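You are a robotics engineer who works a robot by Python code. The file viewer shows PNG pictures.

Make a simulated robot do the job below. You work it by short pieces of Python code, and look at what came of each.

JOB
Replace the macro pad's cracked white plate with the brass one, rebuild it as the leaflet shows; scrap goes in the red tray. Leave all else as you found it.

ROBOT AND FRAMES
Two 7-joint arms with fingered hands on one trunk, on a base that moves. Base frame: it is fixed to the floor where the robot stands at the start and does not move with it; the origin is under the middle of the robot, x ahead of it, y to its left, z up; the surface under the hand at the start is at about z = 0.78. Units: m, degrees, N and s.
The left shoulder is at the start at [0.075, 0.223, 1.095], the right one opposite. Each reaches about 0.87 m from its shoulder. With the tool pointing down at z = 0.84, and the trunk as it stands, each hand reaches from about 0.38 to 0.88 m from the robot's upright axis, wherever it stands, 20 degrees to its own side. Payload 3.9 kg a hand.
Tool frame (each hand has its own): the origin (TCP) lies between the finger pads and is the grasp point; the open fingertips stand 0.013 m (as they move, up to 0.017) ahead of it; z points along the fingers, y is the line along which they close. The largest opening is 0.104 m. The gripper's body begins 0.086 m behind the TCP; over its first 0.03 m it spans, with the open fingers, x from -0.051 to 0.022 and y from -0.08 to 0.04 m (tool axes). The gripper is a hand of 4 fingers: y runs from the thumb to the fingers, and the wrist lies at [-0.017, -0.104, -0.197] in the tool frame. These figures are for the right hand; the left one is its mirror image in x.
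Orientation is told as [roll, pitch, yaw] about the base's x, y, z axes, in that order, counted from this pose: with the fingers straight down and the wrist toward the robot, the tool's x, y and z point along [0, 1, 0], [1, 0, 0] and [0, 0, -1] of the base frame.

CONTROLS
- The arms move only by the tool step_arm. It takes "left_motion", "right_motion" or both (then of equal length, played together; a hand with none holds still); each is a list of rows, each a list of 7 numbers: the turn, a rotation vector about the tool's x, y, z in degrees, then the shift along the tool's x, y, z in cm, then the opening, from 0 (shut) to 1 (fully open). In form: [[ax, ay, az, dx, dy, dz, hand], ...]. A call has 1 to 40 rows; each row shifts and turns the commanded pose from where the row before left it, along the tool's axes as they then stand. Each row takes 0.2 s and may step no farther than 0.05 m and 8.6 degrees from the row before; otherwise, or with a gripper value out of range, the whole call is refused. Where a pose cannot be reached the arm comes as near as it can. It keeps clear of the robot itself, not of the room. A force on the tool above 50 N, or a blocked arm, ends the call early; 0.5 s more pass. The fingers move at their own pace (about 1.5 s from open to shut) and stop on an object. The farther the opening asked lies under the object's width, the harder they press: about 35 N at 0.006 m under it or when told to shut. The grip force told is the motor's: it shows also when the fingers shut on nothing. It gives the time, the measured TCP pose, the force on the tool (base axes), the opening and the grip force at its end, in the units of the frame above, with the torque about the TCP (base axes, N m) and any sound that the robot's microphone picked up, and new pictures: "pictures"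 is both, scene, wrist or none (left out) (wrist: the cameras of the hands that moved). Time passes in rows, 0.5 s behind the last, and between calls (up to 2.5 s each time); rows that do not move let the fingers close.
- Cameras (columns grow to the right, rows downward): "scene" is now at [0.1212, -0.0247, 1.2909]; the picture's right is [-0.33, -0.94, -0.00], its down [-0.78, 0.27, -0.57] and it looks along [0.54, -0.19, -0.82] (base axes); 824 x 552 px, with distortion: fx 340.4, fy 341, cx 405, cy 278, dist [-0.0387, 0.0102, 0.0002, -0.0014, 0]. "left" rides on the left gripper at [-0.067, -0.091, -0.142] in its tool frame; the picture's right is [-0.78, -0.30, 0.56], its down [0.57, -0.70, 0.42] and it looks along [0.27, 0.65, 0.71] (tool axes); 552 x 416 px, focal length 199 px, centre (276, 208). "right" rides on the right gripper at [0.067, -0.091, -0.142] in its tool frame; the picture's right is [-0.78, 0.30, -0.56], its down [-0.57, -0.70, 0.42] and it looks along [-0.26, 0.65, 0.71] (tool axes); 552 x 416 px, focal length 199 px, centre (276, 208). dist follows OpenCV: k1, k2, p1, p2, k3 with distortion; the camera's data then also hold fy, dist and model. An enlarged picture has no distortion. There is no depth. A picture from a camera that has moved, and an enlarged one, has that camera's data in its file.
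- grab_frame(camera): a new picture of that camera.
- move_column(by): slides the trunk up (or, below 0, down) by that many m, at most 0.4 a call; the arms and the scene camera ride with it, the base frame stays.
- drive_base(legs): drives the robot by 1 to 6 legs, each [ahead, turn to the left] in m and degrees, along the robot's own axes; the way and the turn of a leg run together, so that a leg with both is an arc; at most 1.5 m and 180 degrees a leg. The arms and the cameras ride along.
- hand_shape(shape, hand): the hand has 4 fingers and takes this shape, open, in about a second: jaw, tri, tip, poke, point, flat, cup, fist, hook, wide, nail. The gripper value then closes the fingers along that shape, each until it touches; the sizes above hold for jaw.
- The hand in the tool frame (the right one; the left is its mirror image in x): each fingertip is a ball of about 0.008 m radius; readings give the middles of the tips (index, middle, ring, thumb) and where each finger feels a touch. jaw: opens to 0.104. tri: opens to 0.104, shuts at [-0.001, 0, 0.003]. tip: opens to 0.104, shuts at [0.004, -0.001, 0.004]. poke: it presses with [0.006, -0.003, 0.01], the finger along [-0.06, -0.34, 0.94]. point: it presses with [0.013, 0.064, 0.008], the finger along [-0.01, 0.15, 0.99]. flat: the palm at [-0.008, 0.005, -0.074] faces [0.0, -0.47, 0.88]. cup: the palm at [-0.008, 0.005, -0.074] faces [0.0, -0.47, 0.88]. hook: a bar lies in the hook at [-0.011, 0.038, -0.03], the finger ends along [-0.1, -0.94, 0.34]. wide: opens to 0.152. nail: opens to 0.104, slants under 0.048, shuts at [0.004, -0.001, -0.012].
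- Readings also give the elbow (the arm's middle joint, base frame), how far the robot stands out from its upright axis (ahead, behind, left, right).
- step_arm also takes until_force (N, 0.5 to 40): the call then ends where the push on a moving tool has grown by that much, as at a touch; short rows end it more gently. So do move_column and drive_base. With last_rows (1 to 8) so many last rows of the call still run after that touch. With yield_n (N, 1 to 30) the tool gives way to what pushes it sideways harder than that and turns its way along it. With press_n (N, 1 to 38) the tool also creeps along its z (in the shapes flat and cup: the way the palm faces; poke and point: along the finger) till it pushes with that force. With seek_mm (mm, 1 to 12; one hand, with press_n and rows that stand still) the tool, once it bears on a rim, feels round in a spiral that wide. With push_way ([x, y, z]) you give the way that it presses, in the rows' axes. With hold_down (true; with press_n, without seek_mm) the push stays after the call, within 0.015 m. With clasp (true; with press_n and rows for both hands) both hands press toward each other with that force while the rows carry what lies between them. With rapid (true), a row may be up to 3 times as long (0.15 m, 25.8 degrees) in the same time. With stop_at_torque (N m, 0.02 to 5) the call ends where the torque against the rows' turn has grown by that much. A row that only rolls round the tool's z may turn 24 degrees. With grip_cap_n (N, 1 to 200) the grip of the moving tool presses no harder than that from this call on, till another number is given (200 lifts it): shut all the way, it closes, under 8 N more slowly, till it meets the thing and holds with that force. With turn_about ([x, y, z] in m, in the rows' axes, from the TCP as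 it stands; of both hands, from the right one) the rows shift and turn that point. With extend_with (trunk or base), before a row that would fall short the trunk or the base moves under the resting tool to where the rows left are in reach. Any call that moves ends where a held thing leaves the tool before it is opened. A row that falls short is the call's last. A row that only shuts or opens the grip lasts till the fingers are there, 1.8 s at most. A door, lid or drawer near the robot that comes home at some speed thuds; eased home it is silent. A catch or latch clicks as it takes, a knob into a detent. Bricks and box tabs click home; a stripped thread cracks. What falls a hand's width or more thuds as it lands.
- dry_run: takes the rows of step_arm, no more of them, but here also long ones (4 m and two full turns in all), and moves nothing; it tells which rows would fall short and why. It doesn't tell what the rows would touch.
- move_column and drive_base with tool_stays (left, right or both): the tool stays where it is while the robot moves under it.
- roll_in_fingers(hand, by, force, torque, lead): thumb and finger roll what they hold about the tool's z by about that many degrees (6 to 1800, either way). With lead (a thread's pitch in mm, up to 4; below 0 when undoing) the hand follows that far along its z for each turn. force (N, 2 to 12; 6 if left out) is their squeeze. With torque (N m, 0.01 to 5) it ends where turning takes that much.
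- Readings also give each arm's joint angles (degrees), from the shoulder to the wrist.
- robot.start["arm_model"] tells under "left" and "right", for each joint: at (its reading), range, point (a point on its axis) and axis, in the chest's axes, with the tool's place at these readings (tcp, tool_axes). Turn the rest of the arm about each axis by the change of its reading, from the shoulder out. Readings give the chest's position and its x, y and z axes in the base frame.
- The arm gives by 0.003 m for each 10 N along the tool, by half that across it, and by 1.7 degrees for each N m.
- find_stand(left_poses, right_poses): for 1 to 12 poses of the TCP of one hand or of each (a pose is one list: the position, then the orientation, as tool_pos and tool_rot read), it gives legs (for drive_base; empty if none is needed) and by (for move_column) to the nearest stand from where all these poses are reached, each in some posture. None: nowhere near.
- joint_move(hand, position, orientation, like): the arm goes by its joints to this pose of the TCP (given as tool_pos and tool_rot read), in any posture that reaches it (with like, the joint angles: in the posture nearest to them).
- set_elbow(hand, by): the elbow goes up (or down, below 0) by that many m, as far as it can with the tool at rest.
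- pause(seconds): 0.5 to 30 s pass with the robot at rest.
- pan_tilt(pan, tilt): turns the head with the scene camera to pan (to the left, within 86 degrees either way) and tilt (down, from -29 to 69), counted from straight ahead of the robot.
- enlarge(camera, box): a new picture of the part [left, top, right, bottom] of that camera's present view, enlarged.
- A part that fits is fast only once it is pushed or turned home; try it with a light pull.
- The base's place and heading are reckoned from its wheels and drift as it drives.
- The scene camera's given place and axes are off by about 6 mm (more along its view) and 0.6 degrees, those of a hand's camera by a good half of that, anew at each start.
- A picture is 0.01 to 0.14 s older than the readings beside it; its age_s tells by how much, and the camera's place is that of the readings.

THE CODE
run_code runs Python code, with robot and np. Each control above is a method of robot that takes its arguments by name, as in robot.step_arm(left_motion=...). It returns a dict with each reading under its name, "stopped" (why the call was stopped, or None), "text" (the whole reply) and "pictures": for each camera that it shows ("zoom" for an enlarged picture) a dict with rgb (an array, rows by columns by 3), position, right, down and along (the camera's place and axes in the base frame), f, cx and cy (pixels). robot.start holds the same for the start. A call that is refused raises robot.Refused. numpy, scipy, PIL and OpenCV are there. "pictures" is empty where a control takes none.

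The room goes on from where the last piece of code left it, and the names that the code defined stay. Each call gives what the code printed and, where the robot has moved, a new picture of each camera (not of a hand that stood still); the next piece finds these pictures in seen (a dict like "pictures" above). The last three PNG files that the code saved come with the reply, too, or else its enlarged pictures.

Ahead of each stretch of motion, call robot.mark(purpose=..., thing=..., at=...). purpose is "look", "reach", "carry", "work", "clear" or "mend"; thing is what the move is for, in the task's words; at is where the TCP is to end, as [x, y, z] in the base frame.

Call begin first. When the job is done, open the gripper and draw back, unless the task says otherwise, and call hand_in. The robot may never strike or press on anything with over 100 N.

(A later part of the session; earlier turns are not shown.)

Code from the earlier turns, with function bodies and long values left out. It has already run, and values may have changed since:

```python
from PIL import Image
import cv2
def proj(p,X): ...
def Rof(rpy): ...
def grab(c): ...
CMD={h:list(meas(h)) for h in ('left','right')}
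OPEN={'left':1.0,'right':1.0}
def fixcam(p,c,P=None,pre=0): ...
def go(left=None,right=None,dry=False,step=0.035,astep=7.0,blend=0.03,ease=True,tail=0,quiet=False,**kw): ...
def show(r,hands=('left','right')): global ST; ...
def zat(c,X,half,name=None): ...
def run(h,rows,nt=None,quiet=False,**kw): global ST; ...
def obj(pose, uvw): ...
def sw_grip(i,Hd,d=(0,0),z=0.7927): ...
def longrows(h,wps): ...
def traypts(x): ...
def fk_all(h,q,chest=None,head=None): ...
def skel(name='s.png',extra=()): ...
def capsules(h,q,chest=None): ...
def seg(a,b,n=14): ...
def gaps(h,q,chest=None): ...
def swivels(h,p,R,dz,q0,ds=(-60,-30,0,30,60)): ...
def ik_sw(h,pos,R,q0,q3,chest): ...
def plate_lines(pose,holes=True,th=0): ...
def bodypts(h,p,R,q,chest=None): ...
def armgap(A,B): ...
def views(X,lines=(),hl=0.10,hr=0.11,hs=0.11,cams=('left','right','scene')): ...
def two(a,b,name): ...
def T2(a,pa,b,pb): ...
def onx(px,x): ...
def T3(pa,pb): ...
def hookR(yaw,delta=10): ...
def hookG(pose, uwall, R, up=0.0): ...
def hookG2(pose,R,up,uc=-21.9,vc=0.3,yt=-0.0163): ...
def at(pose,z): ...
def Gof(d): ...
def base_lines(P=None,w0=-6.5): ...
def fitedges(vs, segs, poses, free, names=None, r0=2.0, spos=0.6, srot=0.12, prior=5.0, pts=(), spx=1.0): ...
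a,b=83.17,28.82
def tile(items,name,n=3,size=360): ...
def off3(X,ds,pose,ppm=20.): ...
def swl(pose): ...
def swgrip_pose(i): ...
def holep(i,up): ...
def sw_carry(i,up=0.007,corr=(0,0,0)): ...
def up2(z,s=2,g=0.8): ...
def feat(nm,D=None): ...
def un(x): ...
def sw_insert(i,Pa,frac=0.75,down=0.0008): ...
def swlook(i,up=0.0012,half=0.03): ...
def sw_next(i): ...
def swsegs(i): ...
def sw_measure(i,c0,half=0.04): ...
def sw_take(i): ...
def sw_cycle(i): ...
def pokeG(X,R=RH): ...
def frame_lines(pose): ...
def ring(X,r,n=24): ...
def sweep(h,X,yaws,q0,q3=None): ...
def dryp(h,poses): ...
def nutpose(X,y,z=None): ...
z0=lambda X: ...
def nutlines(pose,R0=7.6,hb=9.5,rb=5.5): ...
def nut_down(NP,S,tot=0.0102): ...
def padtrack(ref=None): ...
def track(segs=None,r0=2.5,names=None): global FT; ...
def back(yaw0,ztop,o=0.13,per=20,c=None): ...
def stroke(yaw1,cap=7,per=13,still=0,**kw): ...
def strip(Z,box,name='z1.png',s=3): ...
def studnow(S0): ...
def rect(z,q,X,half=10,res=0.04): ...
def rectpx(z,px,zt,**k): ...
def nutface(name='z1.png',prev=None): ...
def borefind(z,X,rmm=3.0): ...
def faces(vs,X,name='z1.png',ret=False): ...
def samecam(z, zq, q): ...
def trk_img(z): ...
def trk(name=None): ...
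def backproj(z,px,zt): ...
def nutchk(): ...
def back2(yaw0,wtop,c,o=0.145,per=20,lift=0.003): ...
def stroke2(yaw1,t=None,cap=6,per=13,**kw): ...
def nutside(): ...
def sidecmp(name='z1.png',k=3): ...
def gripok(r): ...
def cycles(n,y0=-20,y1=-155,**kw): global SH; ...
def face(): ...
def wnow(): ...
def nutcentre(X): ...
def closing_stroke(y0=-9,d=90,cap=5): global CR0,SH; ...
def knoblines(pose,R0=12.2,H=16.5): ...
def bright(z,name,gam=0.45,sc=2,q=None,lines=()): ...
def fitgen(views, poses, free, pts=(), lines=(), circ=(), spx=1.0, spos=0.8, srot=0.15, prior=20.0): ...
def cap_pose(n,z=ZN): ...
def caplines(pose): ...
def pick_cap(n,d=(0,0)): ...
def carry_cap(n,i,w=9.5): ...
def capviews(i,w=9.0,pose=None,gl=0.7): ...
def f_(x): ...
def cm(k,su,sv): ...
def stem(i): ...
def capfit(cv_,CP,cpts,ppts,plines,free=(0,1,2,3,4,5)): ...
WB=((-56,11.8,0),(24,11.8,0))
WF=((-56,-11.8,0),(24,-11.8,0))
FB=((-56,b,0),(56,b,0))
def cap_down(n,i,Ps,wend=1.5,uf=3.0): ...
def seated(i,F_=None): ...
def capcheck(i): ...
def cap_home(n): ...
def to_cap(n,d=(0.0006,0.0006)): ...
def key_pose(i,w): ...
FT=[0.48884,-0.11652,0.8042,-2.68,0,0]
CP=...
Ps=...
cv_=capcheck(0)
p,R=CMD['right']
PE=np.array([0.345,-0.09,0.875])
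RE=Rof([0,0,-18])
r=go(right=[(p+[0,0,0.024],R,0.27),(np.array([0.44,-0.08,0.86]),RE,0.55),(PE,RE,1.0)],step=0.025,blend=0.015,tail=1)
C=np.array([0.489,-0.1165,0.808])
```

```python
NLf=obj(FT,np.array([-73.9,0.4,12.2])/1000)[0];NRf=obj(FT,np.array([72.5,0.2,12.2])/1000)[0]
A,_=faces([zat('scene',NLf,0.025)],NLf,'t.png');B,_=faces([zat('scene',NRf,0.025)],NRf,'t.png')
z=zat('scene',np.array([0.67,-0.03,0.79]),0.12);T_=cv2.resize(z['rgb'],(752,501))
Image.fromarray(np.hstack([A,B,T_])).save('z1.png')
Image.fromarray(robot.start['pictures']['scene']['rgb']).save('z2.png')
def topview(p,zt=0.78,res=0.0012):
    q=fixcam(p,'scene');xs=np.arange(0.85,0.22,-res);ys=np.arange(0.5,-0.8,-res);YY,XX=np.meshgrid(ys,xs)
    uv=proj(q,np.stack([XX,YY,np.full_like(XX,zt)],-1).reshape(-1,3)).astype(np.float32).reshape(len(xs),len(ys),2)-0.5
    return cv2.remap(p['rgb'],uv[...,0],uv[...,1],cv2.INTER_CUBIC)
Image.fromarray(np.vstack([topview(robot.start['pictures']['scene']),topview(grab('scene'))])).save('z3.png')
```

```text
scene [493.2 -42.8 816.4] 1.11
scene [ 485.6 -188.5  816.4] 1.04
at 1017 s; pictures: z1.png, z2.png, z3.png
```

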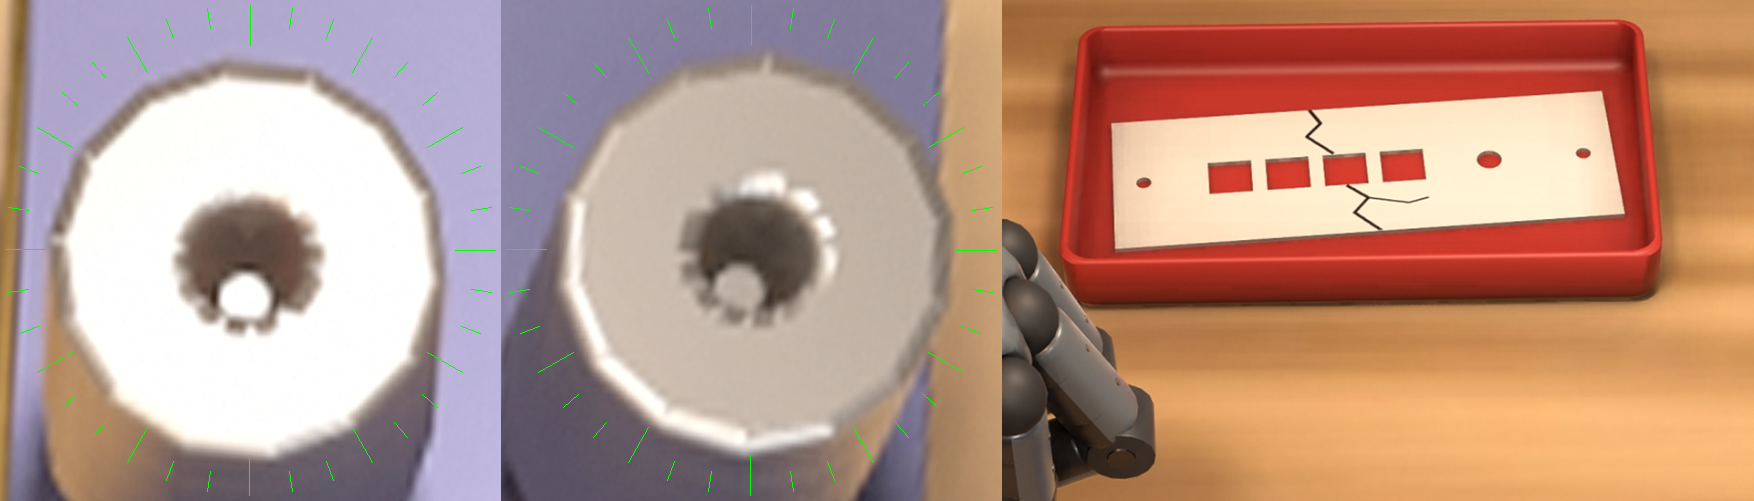

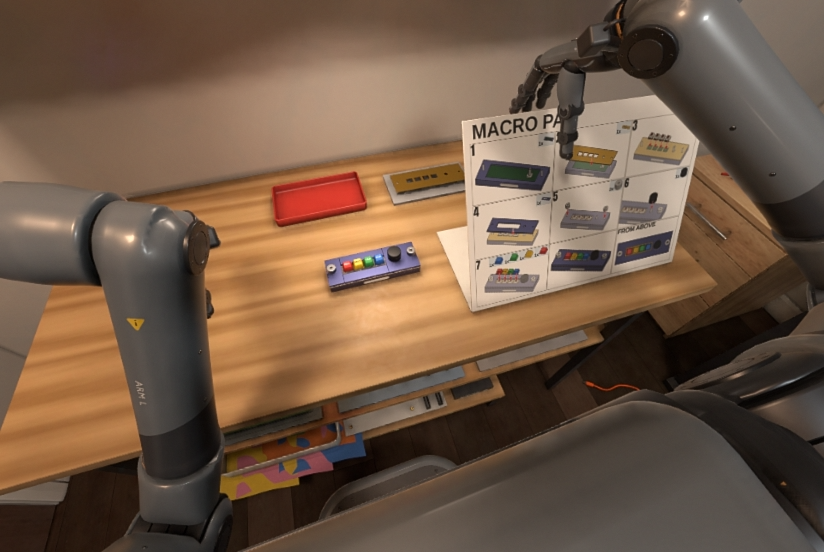

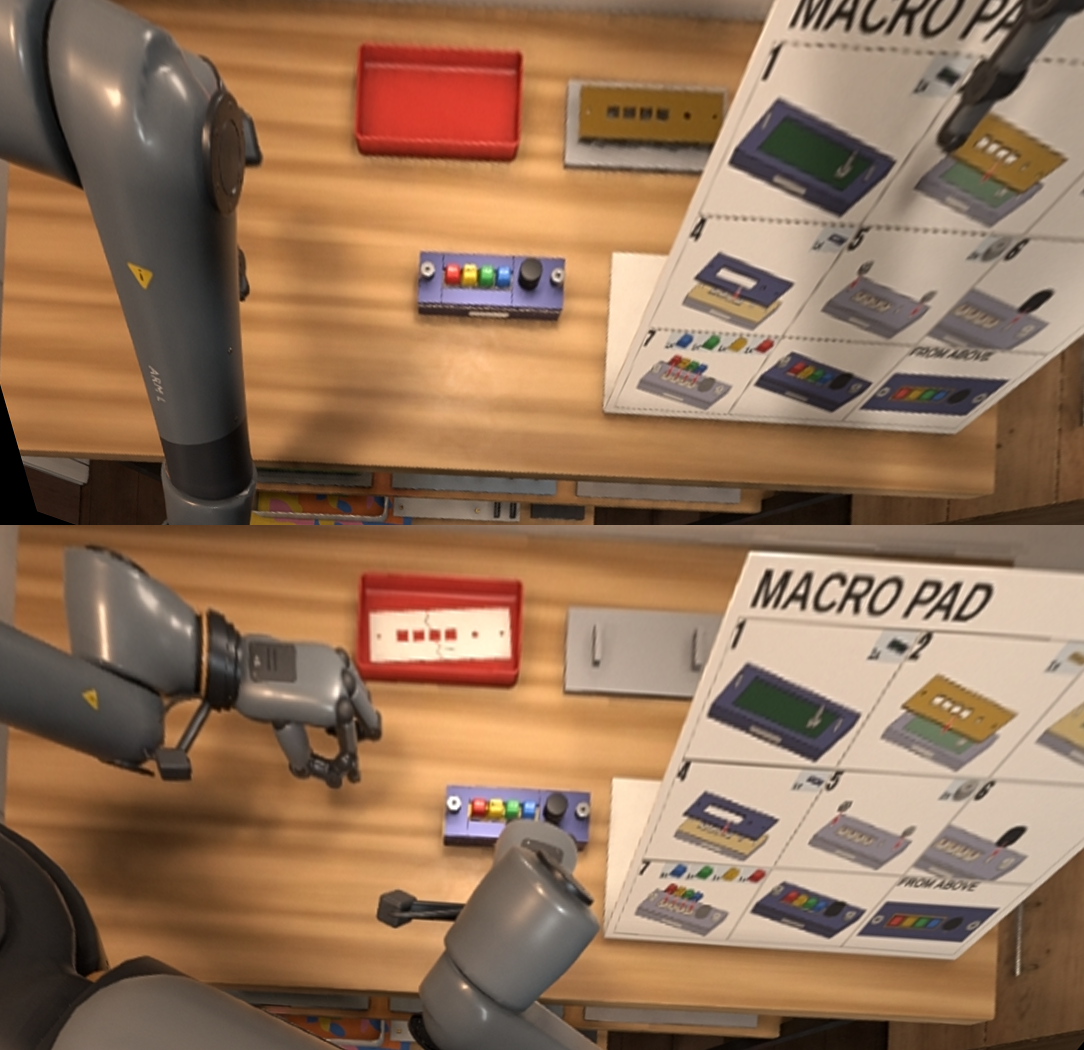

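```python
LE=np.array([0.49,0.14,0.895]);RL=Rof([0,-15,-80]);PE2=np.array([0.315,-0.10,0.89])
print(dryp('left',[(LE,RL)]),dryp('right',[(PE2,RE)]))
robot.mark(purpose='clear',thing='macro pad',at=LE.tolist())
r=go(left=[(LE,RL,1.0)],right=[(PE2,RE,1.0)],step=0.025,grip_cap_n=200)
r=robot.hand_shape(shape='jaw',hand='left');OPEN['left']=1.0;show(r)
z=zat('scene',C,0.10,'z1.png');z=zat('left',C,0.11,'z2.png')
```

```text
every row is in reach every row is in reach
t=1018.9 stopped=None
 left: pos [0.4923, 0.1401, 0.8954] rot [0.1, -14.9, -80.1] F [-1.0, 0.7, -0.9] T [0.01, 0.0, 0.04] w 0.0 gf 0.1 tips [-0.0065, -0.0112, -0.0005] [-0.0167, 0.0014, -0.0341]
 right: pos [0.3144, -0.1012, 0.8891] rot [0.0, 0.1, -17.9] F [-0.1, 0.9, 0.2] T [-0.04, 0.02, -0.02] w 0.0977 gf 0.0 tips [0.0117, 0.0557, 0.0045] [-0.0001, -0.0599, 0.0003]
  left cmd-aim [ 1.3 -0.4  0.4] cam-cmd [1.1 1.3 0.3] read-cmd [ 1.   0.5 -0. ] rot cam-cmd [ 0.1  -0.13  0.03]
  right cmd-aim [-0.1  0.   0.1] cam-cmd [ 0.3 -1.5  0.8] read-cmd [-0.5 -1.2 -1. ] rot cam-cmd [ 0.01  0.06 -0.03]
t=1019.8 stopped=None
 left: pos [0.4923, 0.1397, 0.8951] rot [0.0, -14.8, -80.2] F [-0.2, 0.0, 1.1] T [-0.01, -0.01, -0.02] w 0.0931 gf 0.0 tips [-0.012, 0.0543, 0.0046] [-0.002, -0.0552, 0.0013]
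 right: pos [0.3146, -0.1012, 0.8891] rot [0.0, 0.1, -17.9] F [0.7, -0.4, -0.8] T [0.01, 0.04, 0.01] w 0.0977 gf 0.0 tips [0.0117, 0.0557, 0.0045] [-0.0001, -0.0599, 0.0003]
at 1020 s; pictures: scene, right, left, z1.png, z2.png
```

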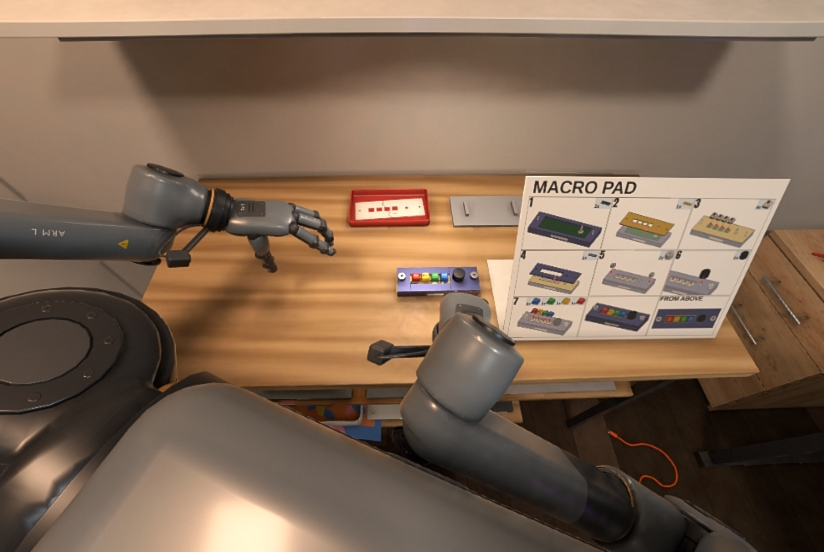

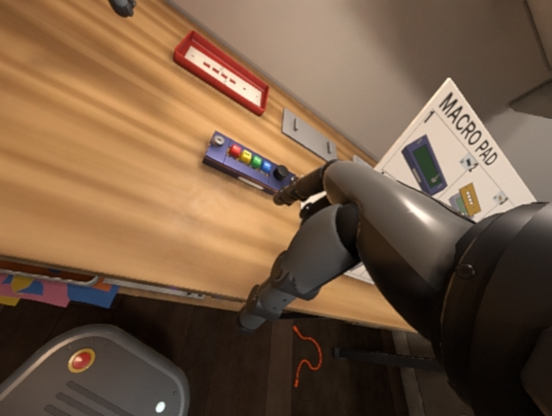

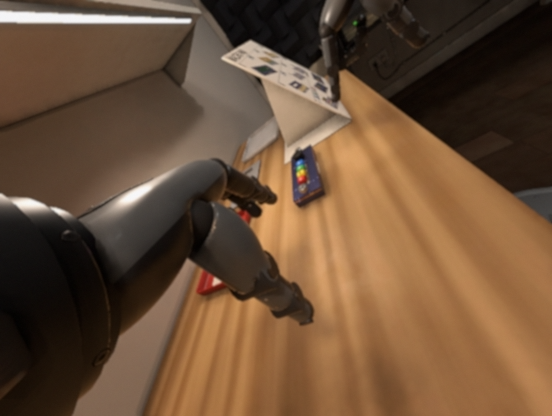

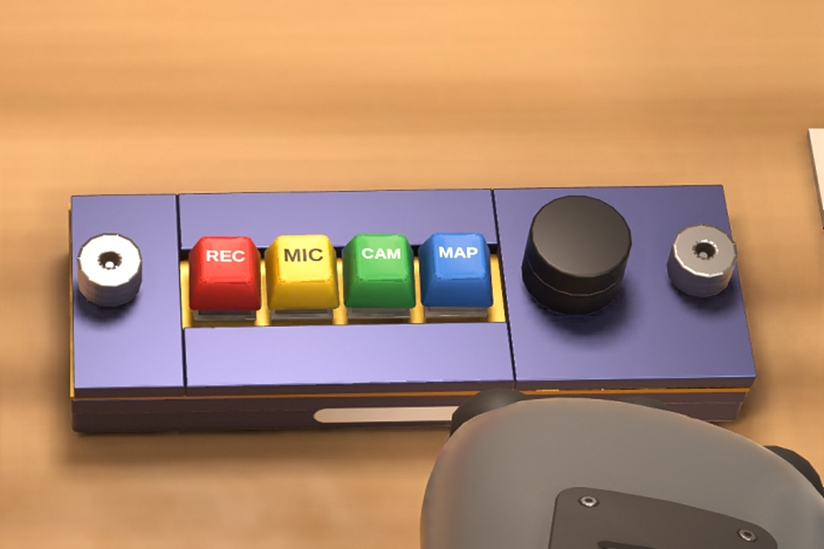

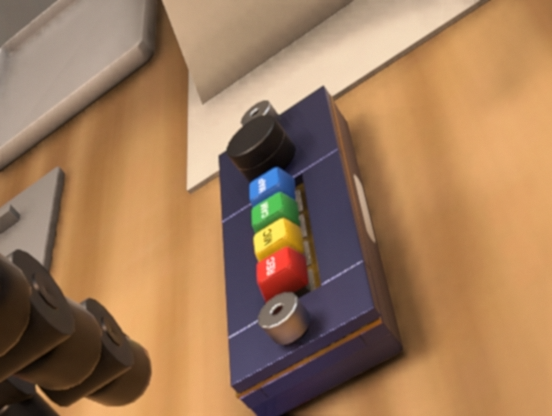

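Request:
hand_in()

```text
Handed in.
```

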